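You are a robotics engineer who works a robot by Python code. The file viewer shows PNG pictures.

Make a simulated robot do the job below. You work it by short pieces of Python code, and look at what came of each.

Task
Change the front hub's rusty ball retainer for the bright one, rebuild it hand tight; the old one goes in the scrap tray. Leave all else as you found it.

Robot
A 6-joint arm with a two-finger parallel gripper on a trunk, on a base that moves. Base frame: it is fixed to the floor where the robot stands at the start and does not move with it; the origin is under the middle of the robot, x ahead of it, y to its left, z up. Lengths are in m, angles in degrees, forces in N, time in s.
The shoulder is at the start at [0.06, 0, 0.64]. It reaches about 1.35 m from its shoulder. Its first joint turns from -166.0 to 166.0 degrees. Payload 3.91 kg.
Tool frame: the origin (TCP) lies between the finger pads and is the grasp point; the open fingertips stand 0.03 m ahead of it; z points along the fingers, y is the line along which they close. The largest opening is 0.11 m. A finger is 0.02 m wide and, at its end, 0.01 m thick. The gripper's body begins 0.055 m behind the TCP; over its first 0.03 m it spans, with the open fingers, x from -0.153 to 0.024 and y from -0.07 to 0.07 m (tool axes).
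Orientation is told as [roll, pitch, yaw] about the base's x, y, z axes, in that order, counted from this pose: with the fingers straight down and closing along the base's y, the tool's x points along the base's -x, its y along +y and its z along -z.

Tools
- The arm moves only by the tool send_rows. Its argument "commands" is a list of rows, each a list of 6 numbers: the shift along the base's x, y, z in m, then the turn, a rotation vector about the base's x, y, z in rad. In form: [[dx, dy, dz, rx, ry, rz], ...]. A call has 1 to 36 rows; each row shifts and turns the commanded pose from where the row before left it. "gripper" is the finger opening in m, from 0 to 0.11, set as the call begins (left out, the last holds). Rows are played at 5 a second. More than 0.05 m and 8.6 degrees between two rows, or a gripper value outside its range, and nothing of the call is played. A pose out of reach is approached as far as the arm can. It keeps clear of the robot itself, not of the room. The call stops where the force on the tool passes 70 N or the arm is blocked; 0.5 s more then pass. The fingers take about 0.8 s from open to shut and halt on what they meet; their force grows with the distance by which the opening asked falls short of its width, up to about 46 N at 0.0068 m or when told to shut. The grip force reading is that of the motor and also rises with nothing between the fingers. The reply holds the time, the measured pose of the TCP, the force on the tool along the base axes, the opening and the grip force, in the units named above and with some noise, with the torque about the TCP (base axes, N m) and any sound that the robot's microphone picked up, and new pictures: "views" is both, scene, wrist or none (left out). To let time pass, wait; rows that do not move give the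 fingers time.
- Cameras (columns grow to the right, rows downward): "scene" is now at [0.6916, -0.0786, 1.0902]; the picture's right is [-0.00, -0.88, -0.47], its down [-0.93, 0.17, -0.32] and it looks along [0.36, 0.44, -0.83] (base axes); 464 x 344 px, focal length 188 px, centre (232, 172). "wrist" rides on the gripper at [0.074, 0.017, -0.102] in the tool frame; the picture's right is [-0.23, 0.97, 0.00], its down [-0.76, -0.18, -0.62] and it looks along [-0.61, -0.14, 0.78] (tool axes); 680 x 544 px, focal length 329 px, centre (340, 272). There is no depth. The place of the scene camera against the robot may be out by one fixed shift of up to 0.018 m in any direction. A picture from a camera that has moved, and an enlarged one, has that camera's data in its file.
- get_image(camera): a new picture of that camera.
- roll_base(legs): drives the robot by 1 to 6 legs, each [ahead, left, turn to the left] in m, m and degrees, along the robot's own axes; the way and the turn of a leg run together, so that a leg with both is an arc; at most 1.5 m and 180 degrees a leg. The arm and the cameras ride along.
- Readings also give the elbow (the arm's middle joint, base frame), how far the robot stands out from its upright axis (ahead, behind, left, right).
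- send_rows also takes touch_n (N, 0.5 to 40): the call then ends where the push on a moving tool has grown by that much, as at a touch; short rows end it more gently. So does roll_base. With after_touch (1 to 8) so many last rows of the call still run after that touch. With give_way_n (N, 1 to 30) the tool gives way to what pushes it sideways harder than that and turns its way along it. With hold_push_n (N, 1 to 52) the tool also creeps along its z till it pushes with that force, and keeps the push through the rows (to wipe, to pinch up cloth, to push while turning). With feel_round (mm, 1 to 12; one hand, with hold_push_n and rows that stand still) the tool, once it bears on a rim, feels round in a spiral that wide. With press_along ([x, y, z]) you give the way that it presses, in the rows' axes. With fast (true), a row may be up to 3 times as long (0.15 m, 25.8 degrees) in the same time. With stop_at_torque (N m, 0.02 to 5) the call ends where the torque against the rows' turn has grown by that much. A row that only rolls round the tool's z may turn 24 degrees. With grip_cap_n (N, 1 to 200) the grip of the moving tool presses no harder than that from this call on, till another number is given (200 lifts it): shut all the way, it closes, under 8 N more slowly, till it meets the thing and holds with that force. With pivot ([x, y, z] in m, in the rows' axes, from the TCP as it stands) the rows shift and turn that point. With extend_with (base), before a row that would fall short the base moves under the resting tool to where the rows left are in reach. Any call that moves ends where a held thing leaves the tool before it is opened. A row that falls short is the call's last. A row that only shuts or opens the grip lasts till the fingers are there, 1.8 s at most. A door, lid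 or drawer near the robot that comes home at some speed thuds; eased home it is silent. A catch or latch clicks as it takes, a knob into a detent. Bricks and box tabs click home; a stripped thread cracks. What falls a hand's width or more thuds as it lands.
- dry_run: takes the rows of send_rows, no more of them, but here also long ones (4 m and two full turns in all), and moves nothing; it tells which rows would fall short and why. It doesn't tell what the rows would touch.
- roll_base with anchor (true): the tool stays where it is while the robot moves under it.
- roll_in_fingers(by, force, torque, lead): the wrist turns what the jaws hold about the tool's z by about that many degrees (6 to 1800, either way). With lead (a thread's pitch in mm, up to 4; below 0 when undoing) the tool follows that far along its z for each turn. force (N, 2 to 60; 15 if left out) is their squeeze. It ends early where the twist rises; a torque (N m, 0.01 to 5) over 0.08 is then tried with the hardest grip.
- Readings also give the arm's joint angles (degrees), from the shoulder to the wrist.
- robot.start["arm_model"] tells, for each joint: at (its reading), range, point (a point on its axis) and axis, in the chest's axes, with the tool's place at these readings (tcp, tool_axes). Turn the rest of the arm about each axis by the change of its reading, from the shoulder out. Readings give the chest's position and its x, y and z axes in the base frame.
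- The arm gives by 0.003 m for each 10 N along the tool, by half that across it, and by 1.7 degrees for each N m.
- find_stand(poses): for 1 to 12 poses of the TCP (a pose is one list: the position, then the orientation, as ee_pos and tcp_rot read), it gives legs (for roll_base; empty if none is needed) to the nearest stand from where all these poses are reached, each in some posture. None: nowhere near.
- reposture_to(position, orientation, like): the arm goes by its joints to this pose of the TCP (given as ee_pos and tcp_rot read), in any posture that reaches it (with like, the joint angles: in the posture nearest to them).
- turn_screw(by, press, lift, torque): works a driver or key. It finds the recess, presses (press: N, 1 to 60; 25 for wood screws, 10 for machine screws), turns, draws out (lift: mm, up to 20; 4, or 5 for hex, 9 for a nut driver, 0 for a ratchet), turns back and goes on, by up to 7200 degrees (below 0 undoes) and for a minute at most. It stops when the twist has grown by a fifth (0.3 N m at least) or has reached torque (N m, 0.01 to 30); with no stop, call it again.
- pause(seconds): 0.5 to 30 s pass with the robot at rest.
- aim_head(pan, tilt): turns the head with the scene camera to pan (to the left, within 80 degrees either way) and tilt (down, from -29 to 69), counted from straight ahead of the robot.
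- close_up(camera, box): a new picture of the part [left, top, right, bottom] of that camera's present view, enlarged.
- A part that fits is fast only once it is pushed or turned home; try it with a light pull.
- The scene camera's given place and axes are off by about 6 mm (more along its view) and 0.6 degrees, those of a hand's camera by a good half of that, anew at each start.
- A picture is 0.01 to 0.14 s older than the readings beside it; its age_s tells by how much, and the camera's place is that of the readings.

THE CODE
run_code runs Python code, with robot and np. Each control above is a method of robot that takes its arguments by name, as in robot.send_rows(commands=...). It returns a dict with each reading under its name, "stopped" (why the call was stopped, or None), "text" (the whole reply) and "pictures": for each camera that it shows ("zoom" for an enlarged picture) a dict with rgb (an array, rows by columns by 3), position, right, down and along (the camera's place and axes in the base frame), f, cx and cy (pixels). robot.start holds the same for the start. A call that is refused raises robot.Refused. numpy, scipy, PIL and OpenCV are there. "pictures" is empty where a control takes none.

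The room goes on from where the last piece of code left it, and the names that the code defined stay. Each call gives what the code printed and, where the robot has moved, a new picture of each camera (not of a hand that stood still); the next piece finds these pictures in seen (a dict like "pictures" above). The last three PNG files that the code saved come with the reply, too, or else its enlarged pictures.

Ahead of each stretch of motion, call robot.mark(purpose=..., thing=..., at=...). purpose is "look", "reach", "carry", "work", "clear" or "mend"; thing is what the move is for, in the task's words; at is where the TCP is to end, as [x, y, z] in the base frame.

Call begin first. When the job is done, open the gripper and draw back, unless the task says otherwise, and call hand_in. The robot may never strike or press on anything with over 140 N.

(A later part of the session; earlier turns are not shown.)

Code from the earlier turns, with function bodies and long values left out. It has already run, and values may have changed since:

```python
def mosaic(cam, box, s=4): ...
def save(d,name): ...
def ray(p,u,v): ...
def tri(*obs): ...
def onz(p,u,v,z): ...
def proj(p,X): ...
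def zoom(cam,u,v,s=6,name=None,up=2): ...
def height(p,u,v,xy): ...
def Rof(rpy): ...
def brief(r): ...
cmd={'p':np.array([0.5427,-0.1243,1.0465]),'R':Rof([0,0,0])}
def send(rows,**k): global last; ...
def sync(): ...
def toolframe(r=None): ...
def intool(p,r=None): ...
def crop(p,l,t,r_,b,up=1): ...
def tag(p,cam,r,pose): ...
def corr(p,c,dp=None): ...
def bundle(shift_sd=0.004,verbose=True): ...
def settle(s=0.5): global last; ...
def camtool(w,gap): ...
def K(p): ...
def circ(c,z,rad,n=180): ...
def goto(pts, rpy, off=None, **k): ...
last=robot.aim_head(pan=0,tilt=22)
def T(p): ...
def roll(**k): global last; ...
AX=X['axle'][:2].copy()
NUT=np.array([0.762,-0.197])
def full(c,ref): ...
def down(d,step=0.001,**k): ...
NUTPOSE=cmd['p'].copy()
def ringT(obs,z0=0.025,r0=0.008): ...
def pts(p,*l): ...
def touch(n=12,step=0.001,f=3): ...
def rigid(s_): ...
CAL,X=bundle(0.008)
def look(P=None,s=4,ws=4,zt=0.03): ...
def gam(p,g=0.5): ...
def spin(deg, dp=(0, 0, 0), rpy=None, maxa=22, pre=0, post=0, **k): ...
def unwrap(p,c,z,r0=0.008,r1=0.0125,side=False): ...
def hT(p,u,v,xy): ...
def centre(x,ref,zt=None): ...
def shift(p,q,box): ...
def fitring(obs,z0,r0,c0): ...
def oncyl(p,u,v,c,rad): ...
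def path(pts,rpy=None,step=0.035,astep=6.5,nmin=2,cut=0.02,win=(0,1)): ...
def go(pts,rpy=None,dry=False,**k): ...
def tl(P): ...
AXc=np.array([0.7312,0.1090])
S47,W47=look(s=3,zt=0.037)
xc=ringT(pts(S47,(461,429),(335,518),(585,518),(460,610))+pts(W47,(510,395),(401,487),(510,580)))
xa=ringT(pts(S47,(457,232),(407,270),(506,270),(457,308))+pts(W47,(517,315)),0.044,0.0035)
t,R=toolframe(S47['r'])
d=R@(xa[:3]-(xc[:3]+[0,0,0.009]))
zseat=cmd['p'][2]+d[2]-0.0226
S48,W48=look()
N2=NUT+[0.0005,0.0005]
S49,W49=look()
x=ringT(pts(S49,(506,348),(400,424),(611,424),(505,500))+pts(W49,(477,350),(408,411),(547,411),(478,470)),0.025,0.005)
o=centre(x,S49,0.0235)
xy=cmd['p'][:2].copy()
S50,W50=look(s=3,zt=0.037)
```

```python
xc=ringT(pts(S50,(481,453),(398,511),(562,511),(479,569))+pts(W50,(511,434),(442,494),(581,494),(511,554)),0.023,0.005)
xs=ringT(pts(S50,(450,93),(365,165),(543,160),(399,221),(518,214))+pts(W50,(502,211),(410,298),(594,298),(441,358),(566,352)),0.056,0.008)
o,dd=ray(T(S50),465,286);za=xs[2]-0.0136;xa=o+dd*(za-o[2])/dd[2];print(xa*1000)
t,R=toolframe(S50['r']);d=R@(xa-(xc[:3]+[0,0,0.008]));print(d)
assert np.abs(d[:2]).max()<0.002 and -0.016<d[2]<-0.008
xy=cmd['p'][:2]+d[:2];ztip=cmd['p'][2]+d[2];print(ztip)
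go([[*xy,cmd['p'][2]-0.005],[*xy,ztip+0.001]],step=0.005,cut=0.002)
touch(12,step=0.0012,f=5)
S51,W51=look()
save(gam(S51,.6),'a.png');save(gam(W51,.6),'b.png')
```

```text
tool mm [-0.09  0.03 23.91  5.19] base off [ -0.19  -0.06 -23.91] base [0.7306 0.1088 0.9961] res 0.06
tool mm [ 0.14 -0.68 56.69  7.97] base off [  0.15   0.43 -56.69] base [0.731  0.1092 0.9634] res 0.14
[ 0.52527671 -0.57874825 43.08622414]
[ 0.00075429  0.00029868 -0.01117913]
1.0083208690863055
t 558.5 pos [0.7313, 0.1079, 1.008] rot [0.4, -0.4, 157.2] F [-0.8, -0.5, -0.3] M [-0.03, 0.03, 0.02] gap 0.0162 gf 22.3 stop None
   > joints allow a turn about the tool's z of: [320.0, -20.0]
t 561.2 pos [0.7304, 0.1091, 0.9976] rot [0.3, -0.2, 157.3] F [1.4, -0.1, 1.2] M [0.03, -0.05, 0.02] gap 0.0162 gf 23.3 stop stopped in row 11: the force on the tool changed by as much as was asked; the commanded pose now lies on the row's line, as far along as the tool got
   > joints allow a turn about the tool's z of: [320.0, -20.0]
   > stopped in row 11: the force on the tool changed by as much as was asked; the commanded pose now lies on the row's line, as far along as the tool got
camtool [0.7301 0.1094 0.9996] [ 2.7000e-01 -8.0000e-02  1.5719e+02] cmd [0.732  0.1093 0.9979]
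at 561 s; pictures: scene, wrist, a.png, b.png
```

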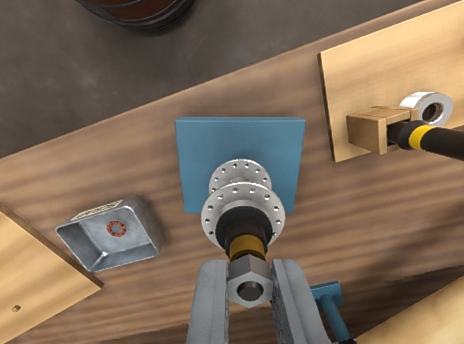

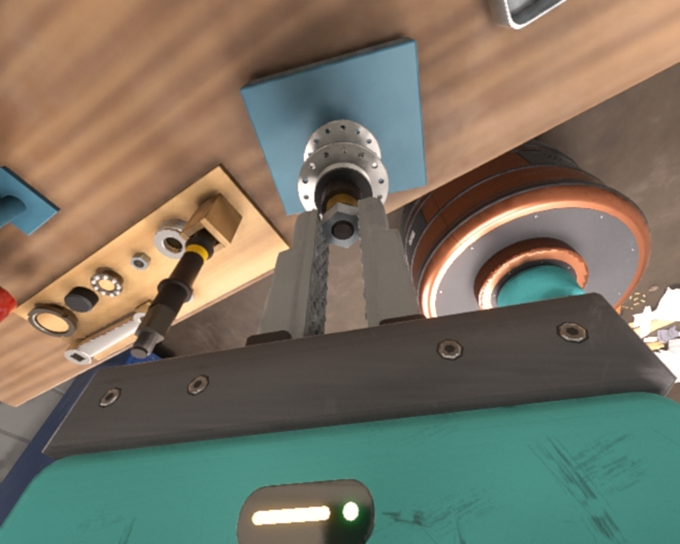

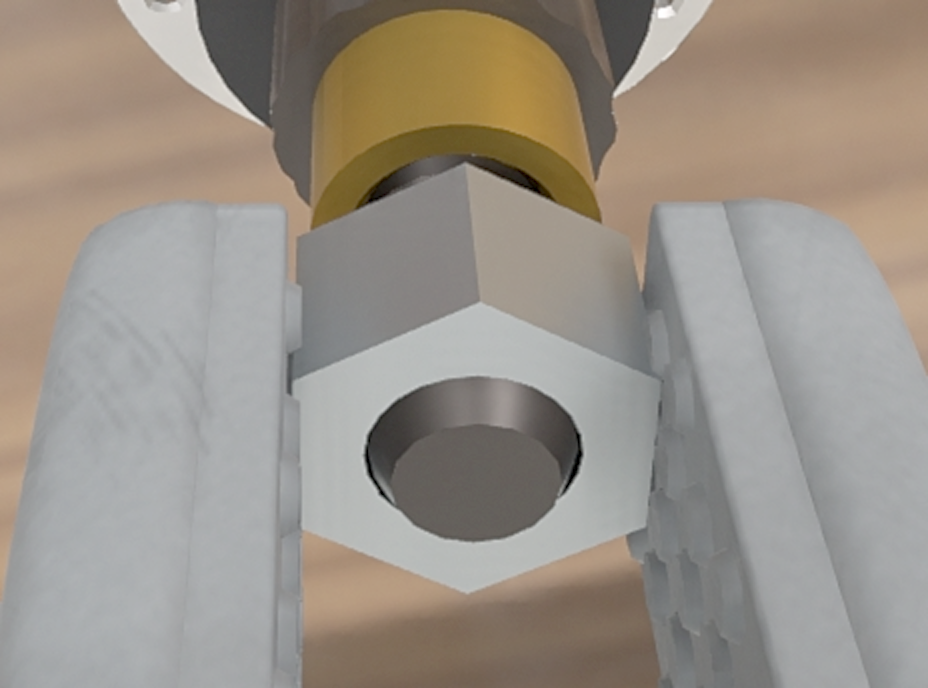

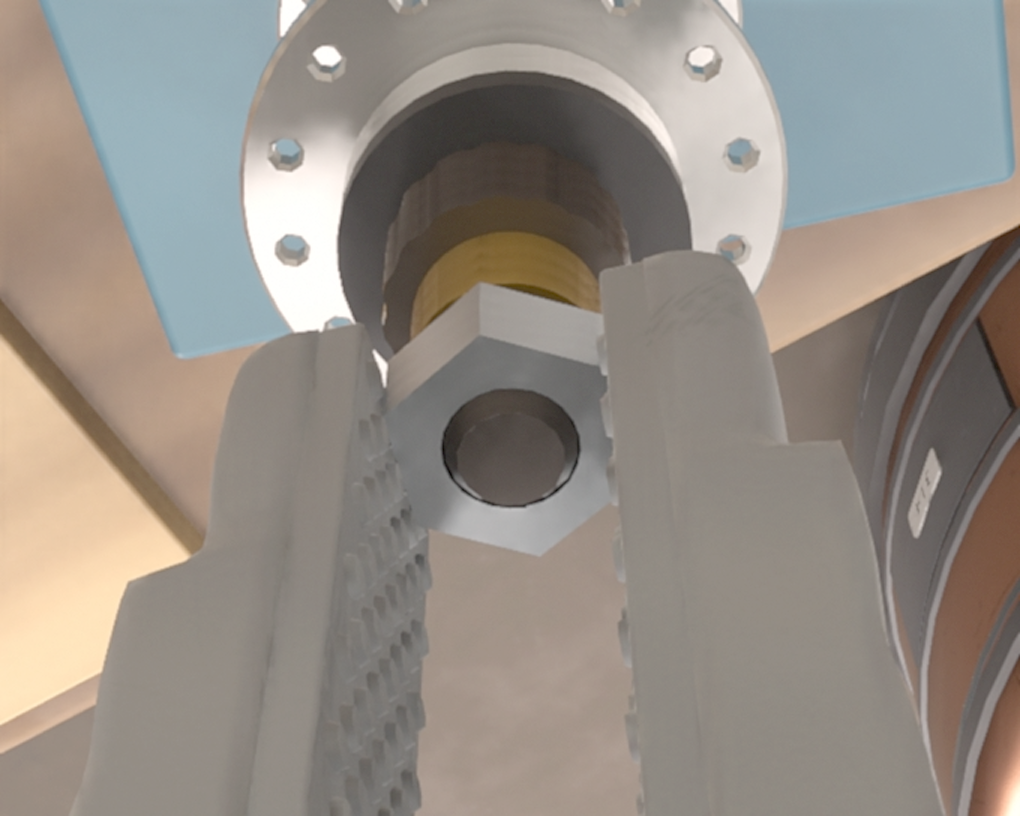

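```python
robot.mark(purpose='work',thing='front hub locknut',at=[*AX,0.995])
send([[0.0001,0,-0.0006,0,0,0]],grip_cap_n=200)
roll(by=1800,force=25,lead=1.0,torque=0.35)
S52,W52=look()
save(gam(S52,.6),'a.png');save(gam(W52,.6),'b.png')
```

```text
t 561.6 pos [0.7304, 0.1091, 0.9976] rot [0.3, -0.2, 157.3] F [2.2, -0.2, 0.3] M [0.03, -0.04, -0.03] gap 0.0158 gf 46.0 stop None
   > joints allow a turn about the tool's z of: [320.0, -20.0]
t 627.7 pos [0.7312, 0.1096, 0.9926] rot [0.0, 0.7, 10.9] F [-0.1, -0.3, 0.0] M [-0.02, 0.0, -0.01] gap 0.0271 gf 0.1 stop the twist at the wrist rose to the torque asked for
   > mean force: [0.03, -0.24, 0.41]
   > fingers rolled: 1463.0
   > strokes: 11
   > stopped: the twist at the wrist rose to the torque asked for
[-9.2, 8.0, 0.0, 88.8, 0.1, 83.7, -1.5]
camtool [0.7306 0.109  0.9948] [-0.02  0.87 10.8 ] cmd [0.7321 0.1093 0.9973]
at 628 s; pictures: scene, wrist, a.png, b.png
```

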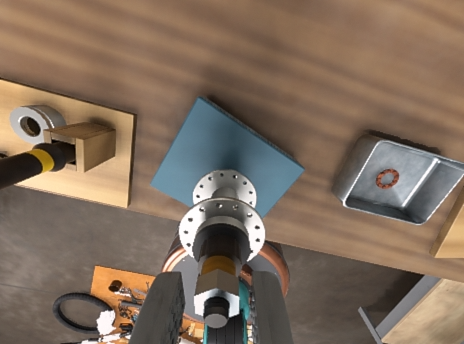

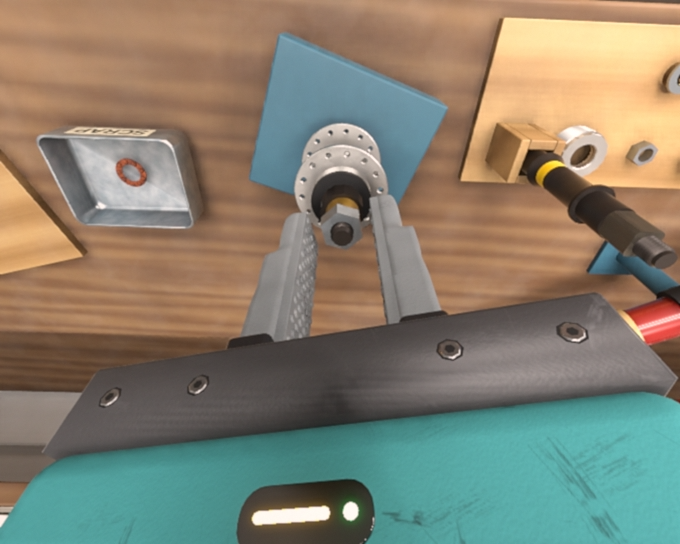

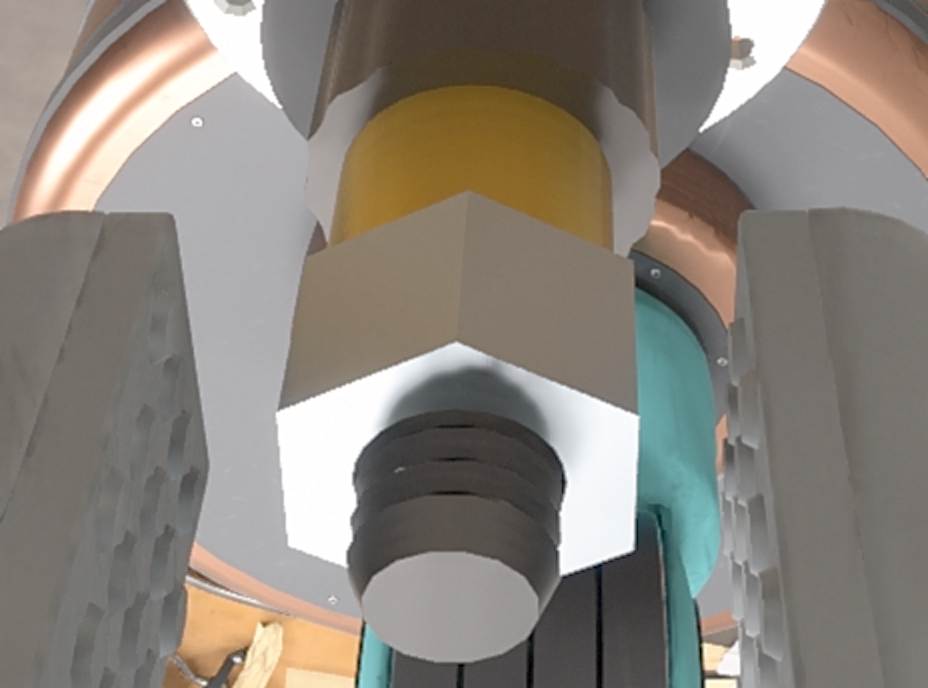

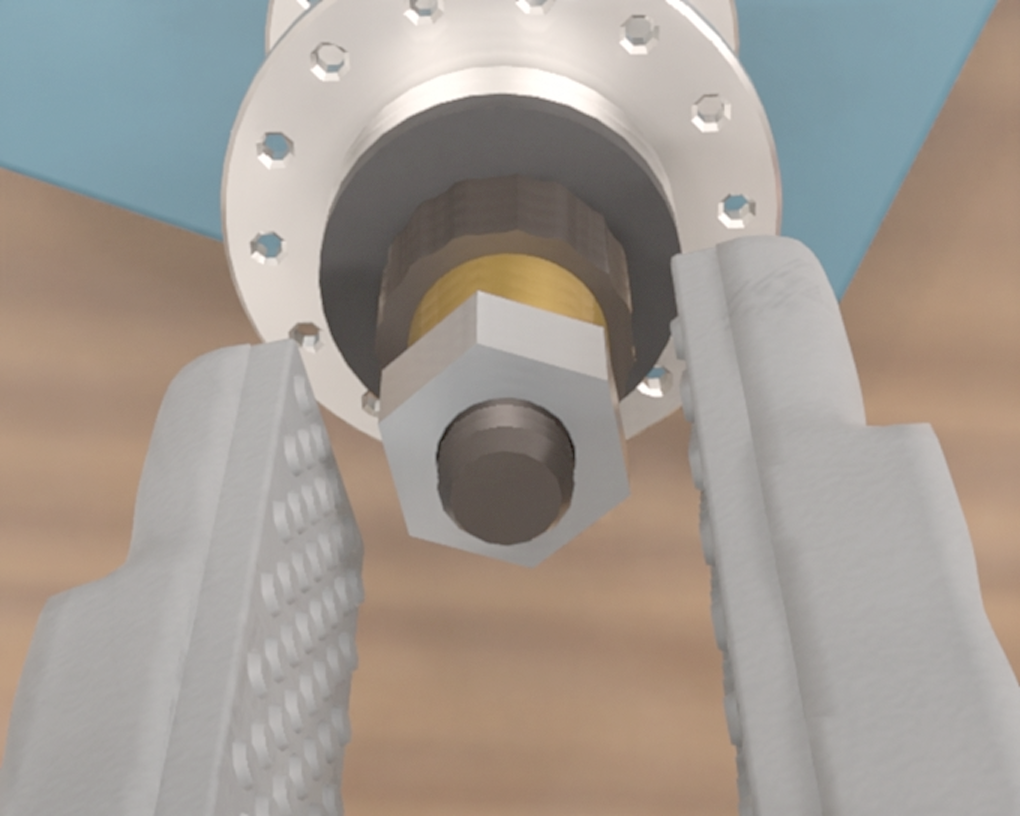

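```python
cs=[tri((K(S52),*a),(K(W52),*b))[0] for a,b in[((640,416),(411,536)),((634,550),(380,422)),((276,411),(630,495)),((287,546),(607,381))]]
at=tri((K(S52),450,606),(K(W52),507,497));print(np.mean(cs,0),at)
h=(at[0][2]-np.mean(cs,0)[2])*1000;print('axle over nut',h,'start',(X['axle'][2]-X['nf'][2])*1000);assert abs(h-5.5)<0.3
cmd['p']=np.array([0.731,0.1092,0.9935]);cmd['R']=Rof([0,0.7,10.85])
robot.mark(purpose='clear',thing='front hub',at=[0.62,0.05,1.08])
go([[0.731,0.1092,1.06],[0.62,0.05,1.08]],[0,0,0],step=0.025,cut=0.03,win=(0.25,1),gripper=0.11)
F=mosaic('scene',[0,0,464,258],4);save(F,'a.png')
```

```text
[0.73045  0.108675 0.97195 ] (array([0.7304, 0.1087, 0.9772]), [0.0, 0.0])
axle over nut 5.249999999999977 start 5.45418561829436
t 630.5 pos [0.6196, 0.0495, 1.079] rot [0.3, -0.1, 0.4] F [-0.3, -0.2, 0.8] M [-0.03, -0.02, 0.03] gap 0.1101 gf 0.0 stop None
   > joints allow a turn about the tool's z of: [160.0, -170.0]
at 631 s; pictures: scene, wrist, a.png
```

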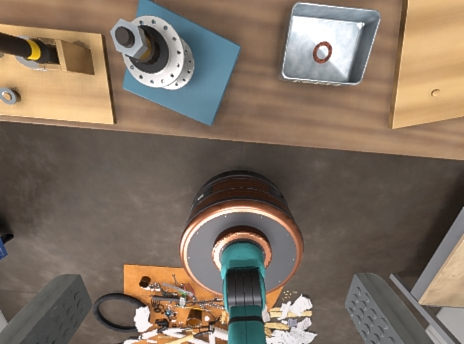

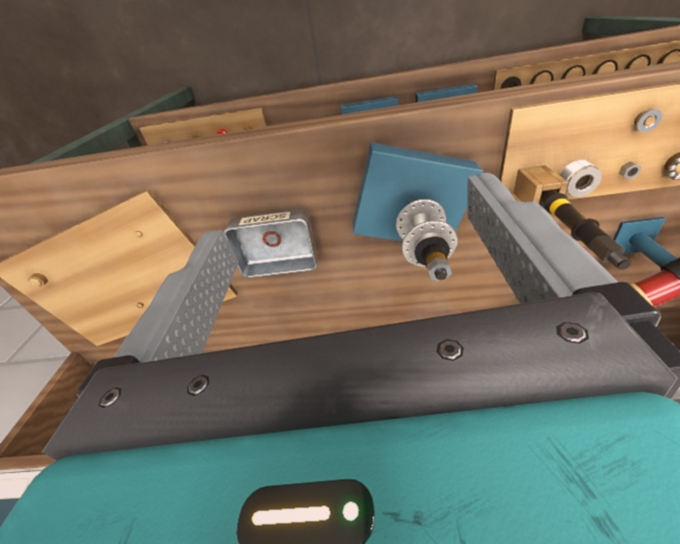

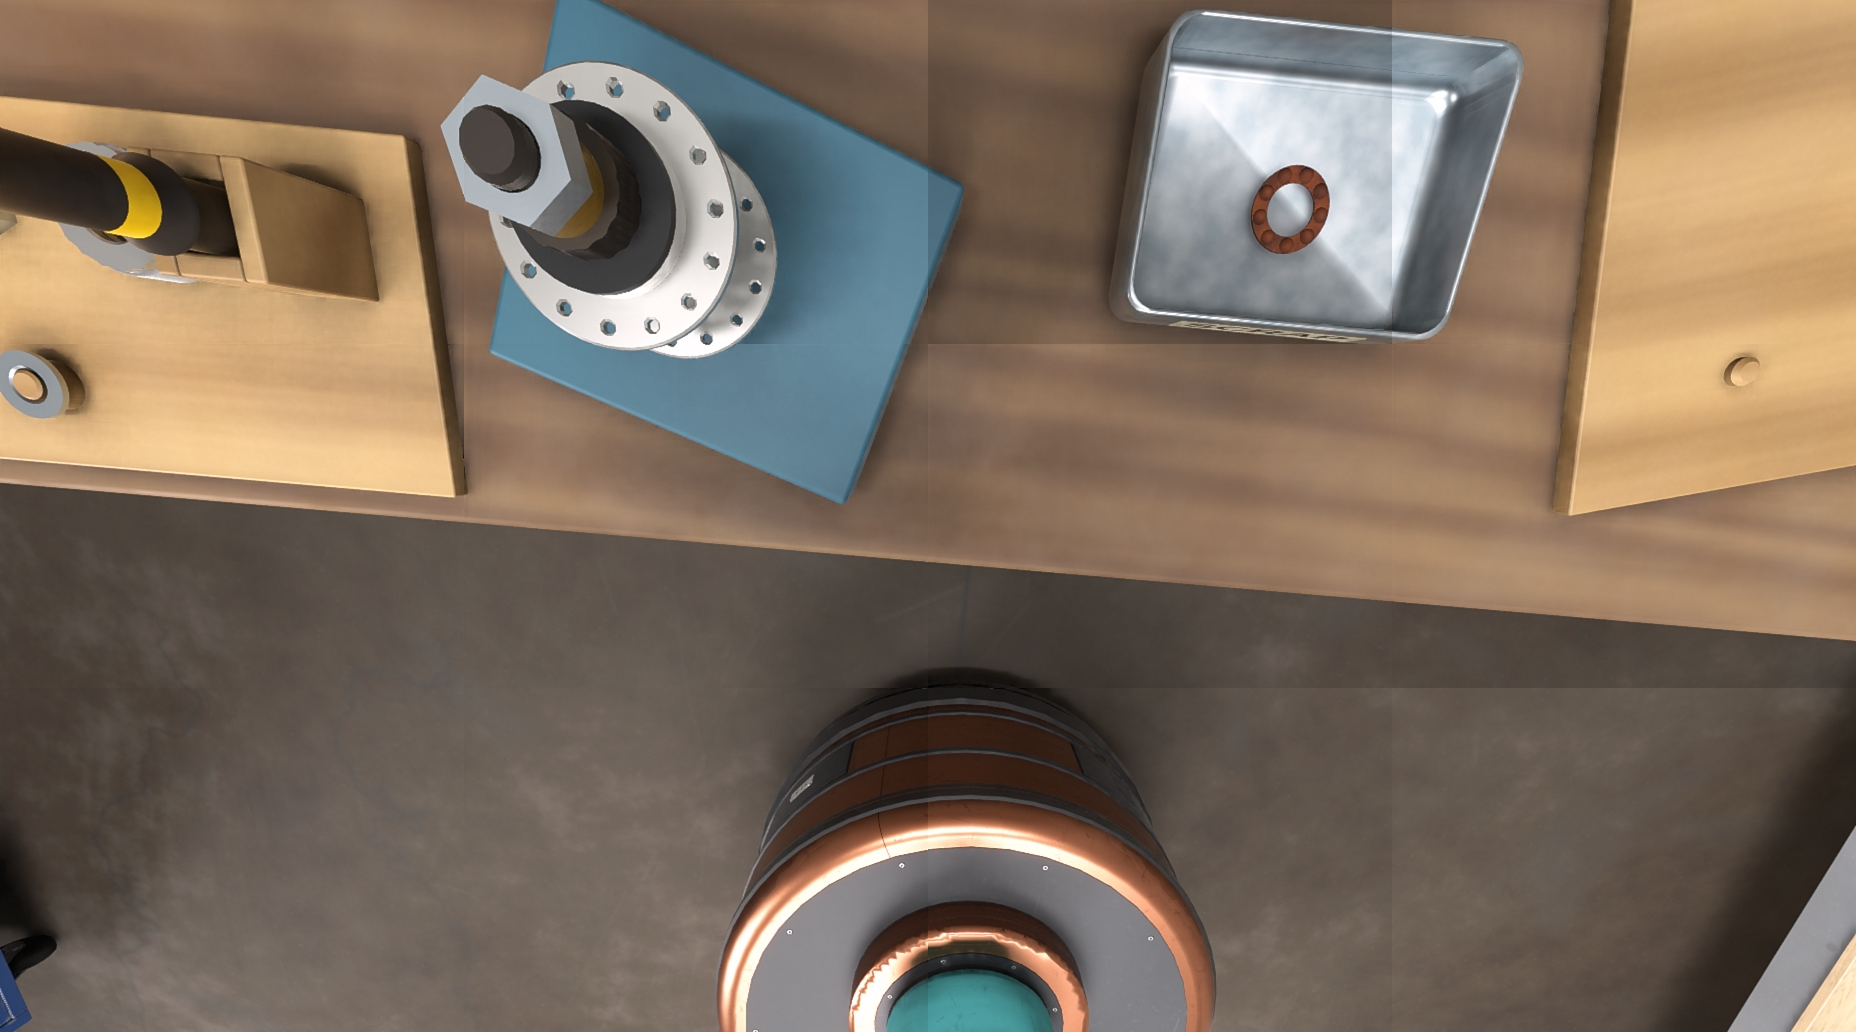

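Request:
hand_in()

```text
Handed in.
```

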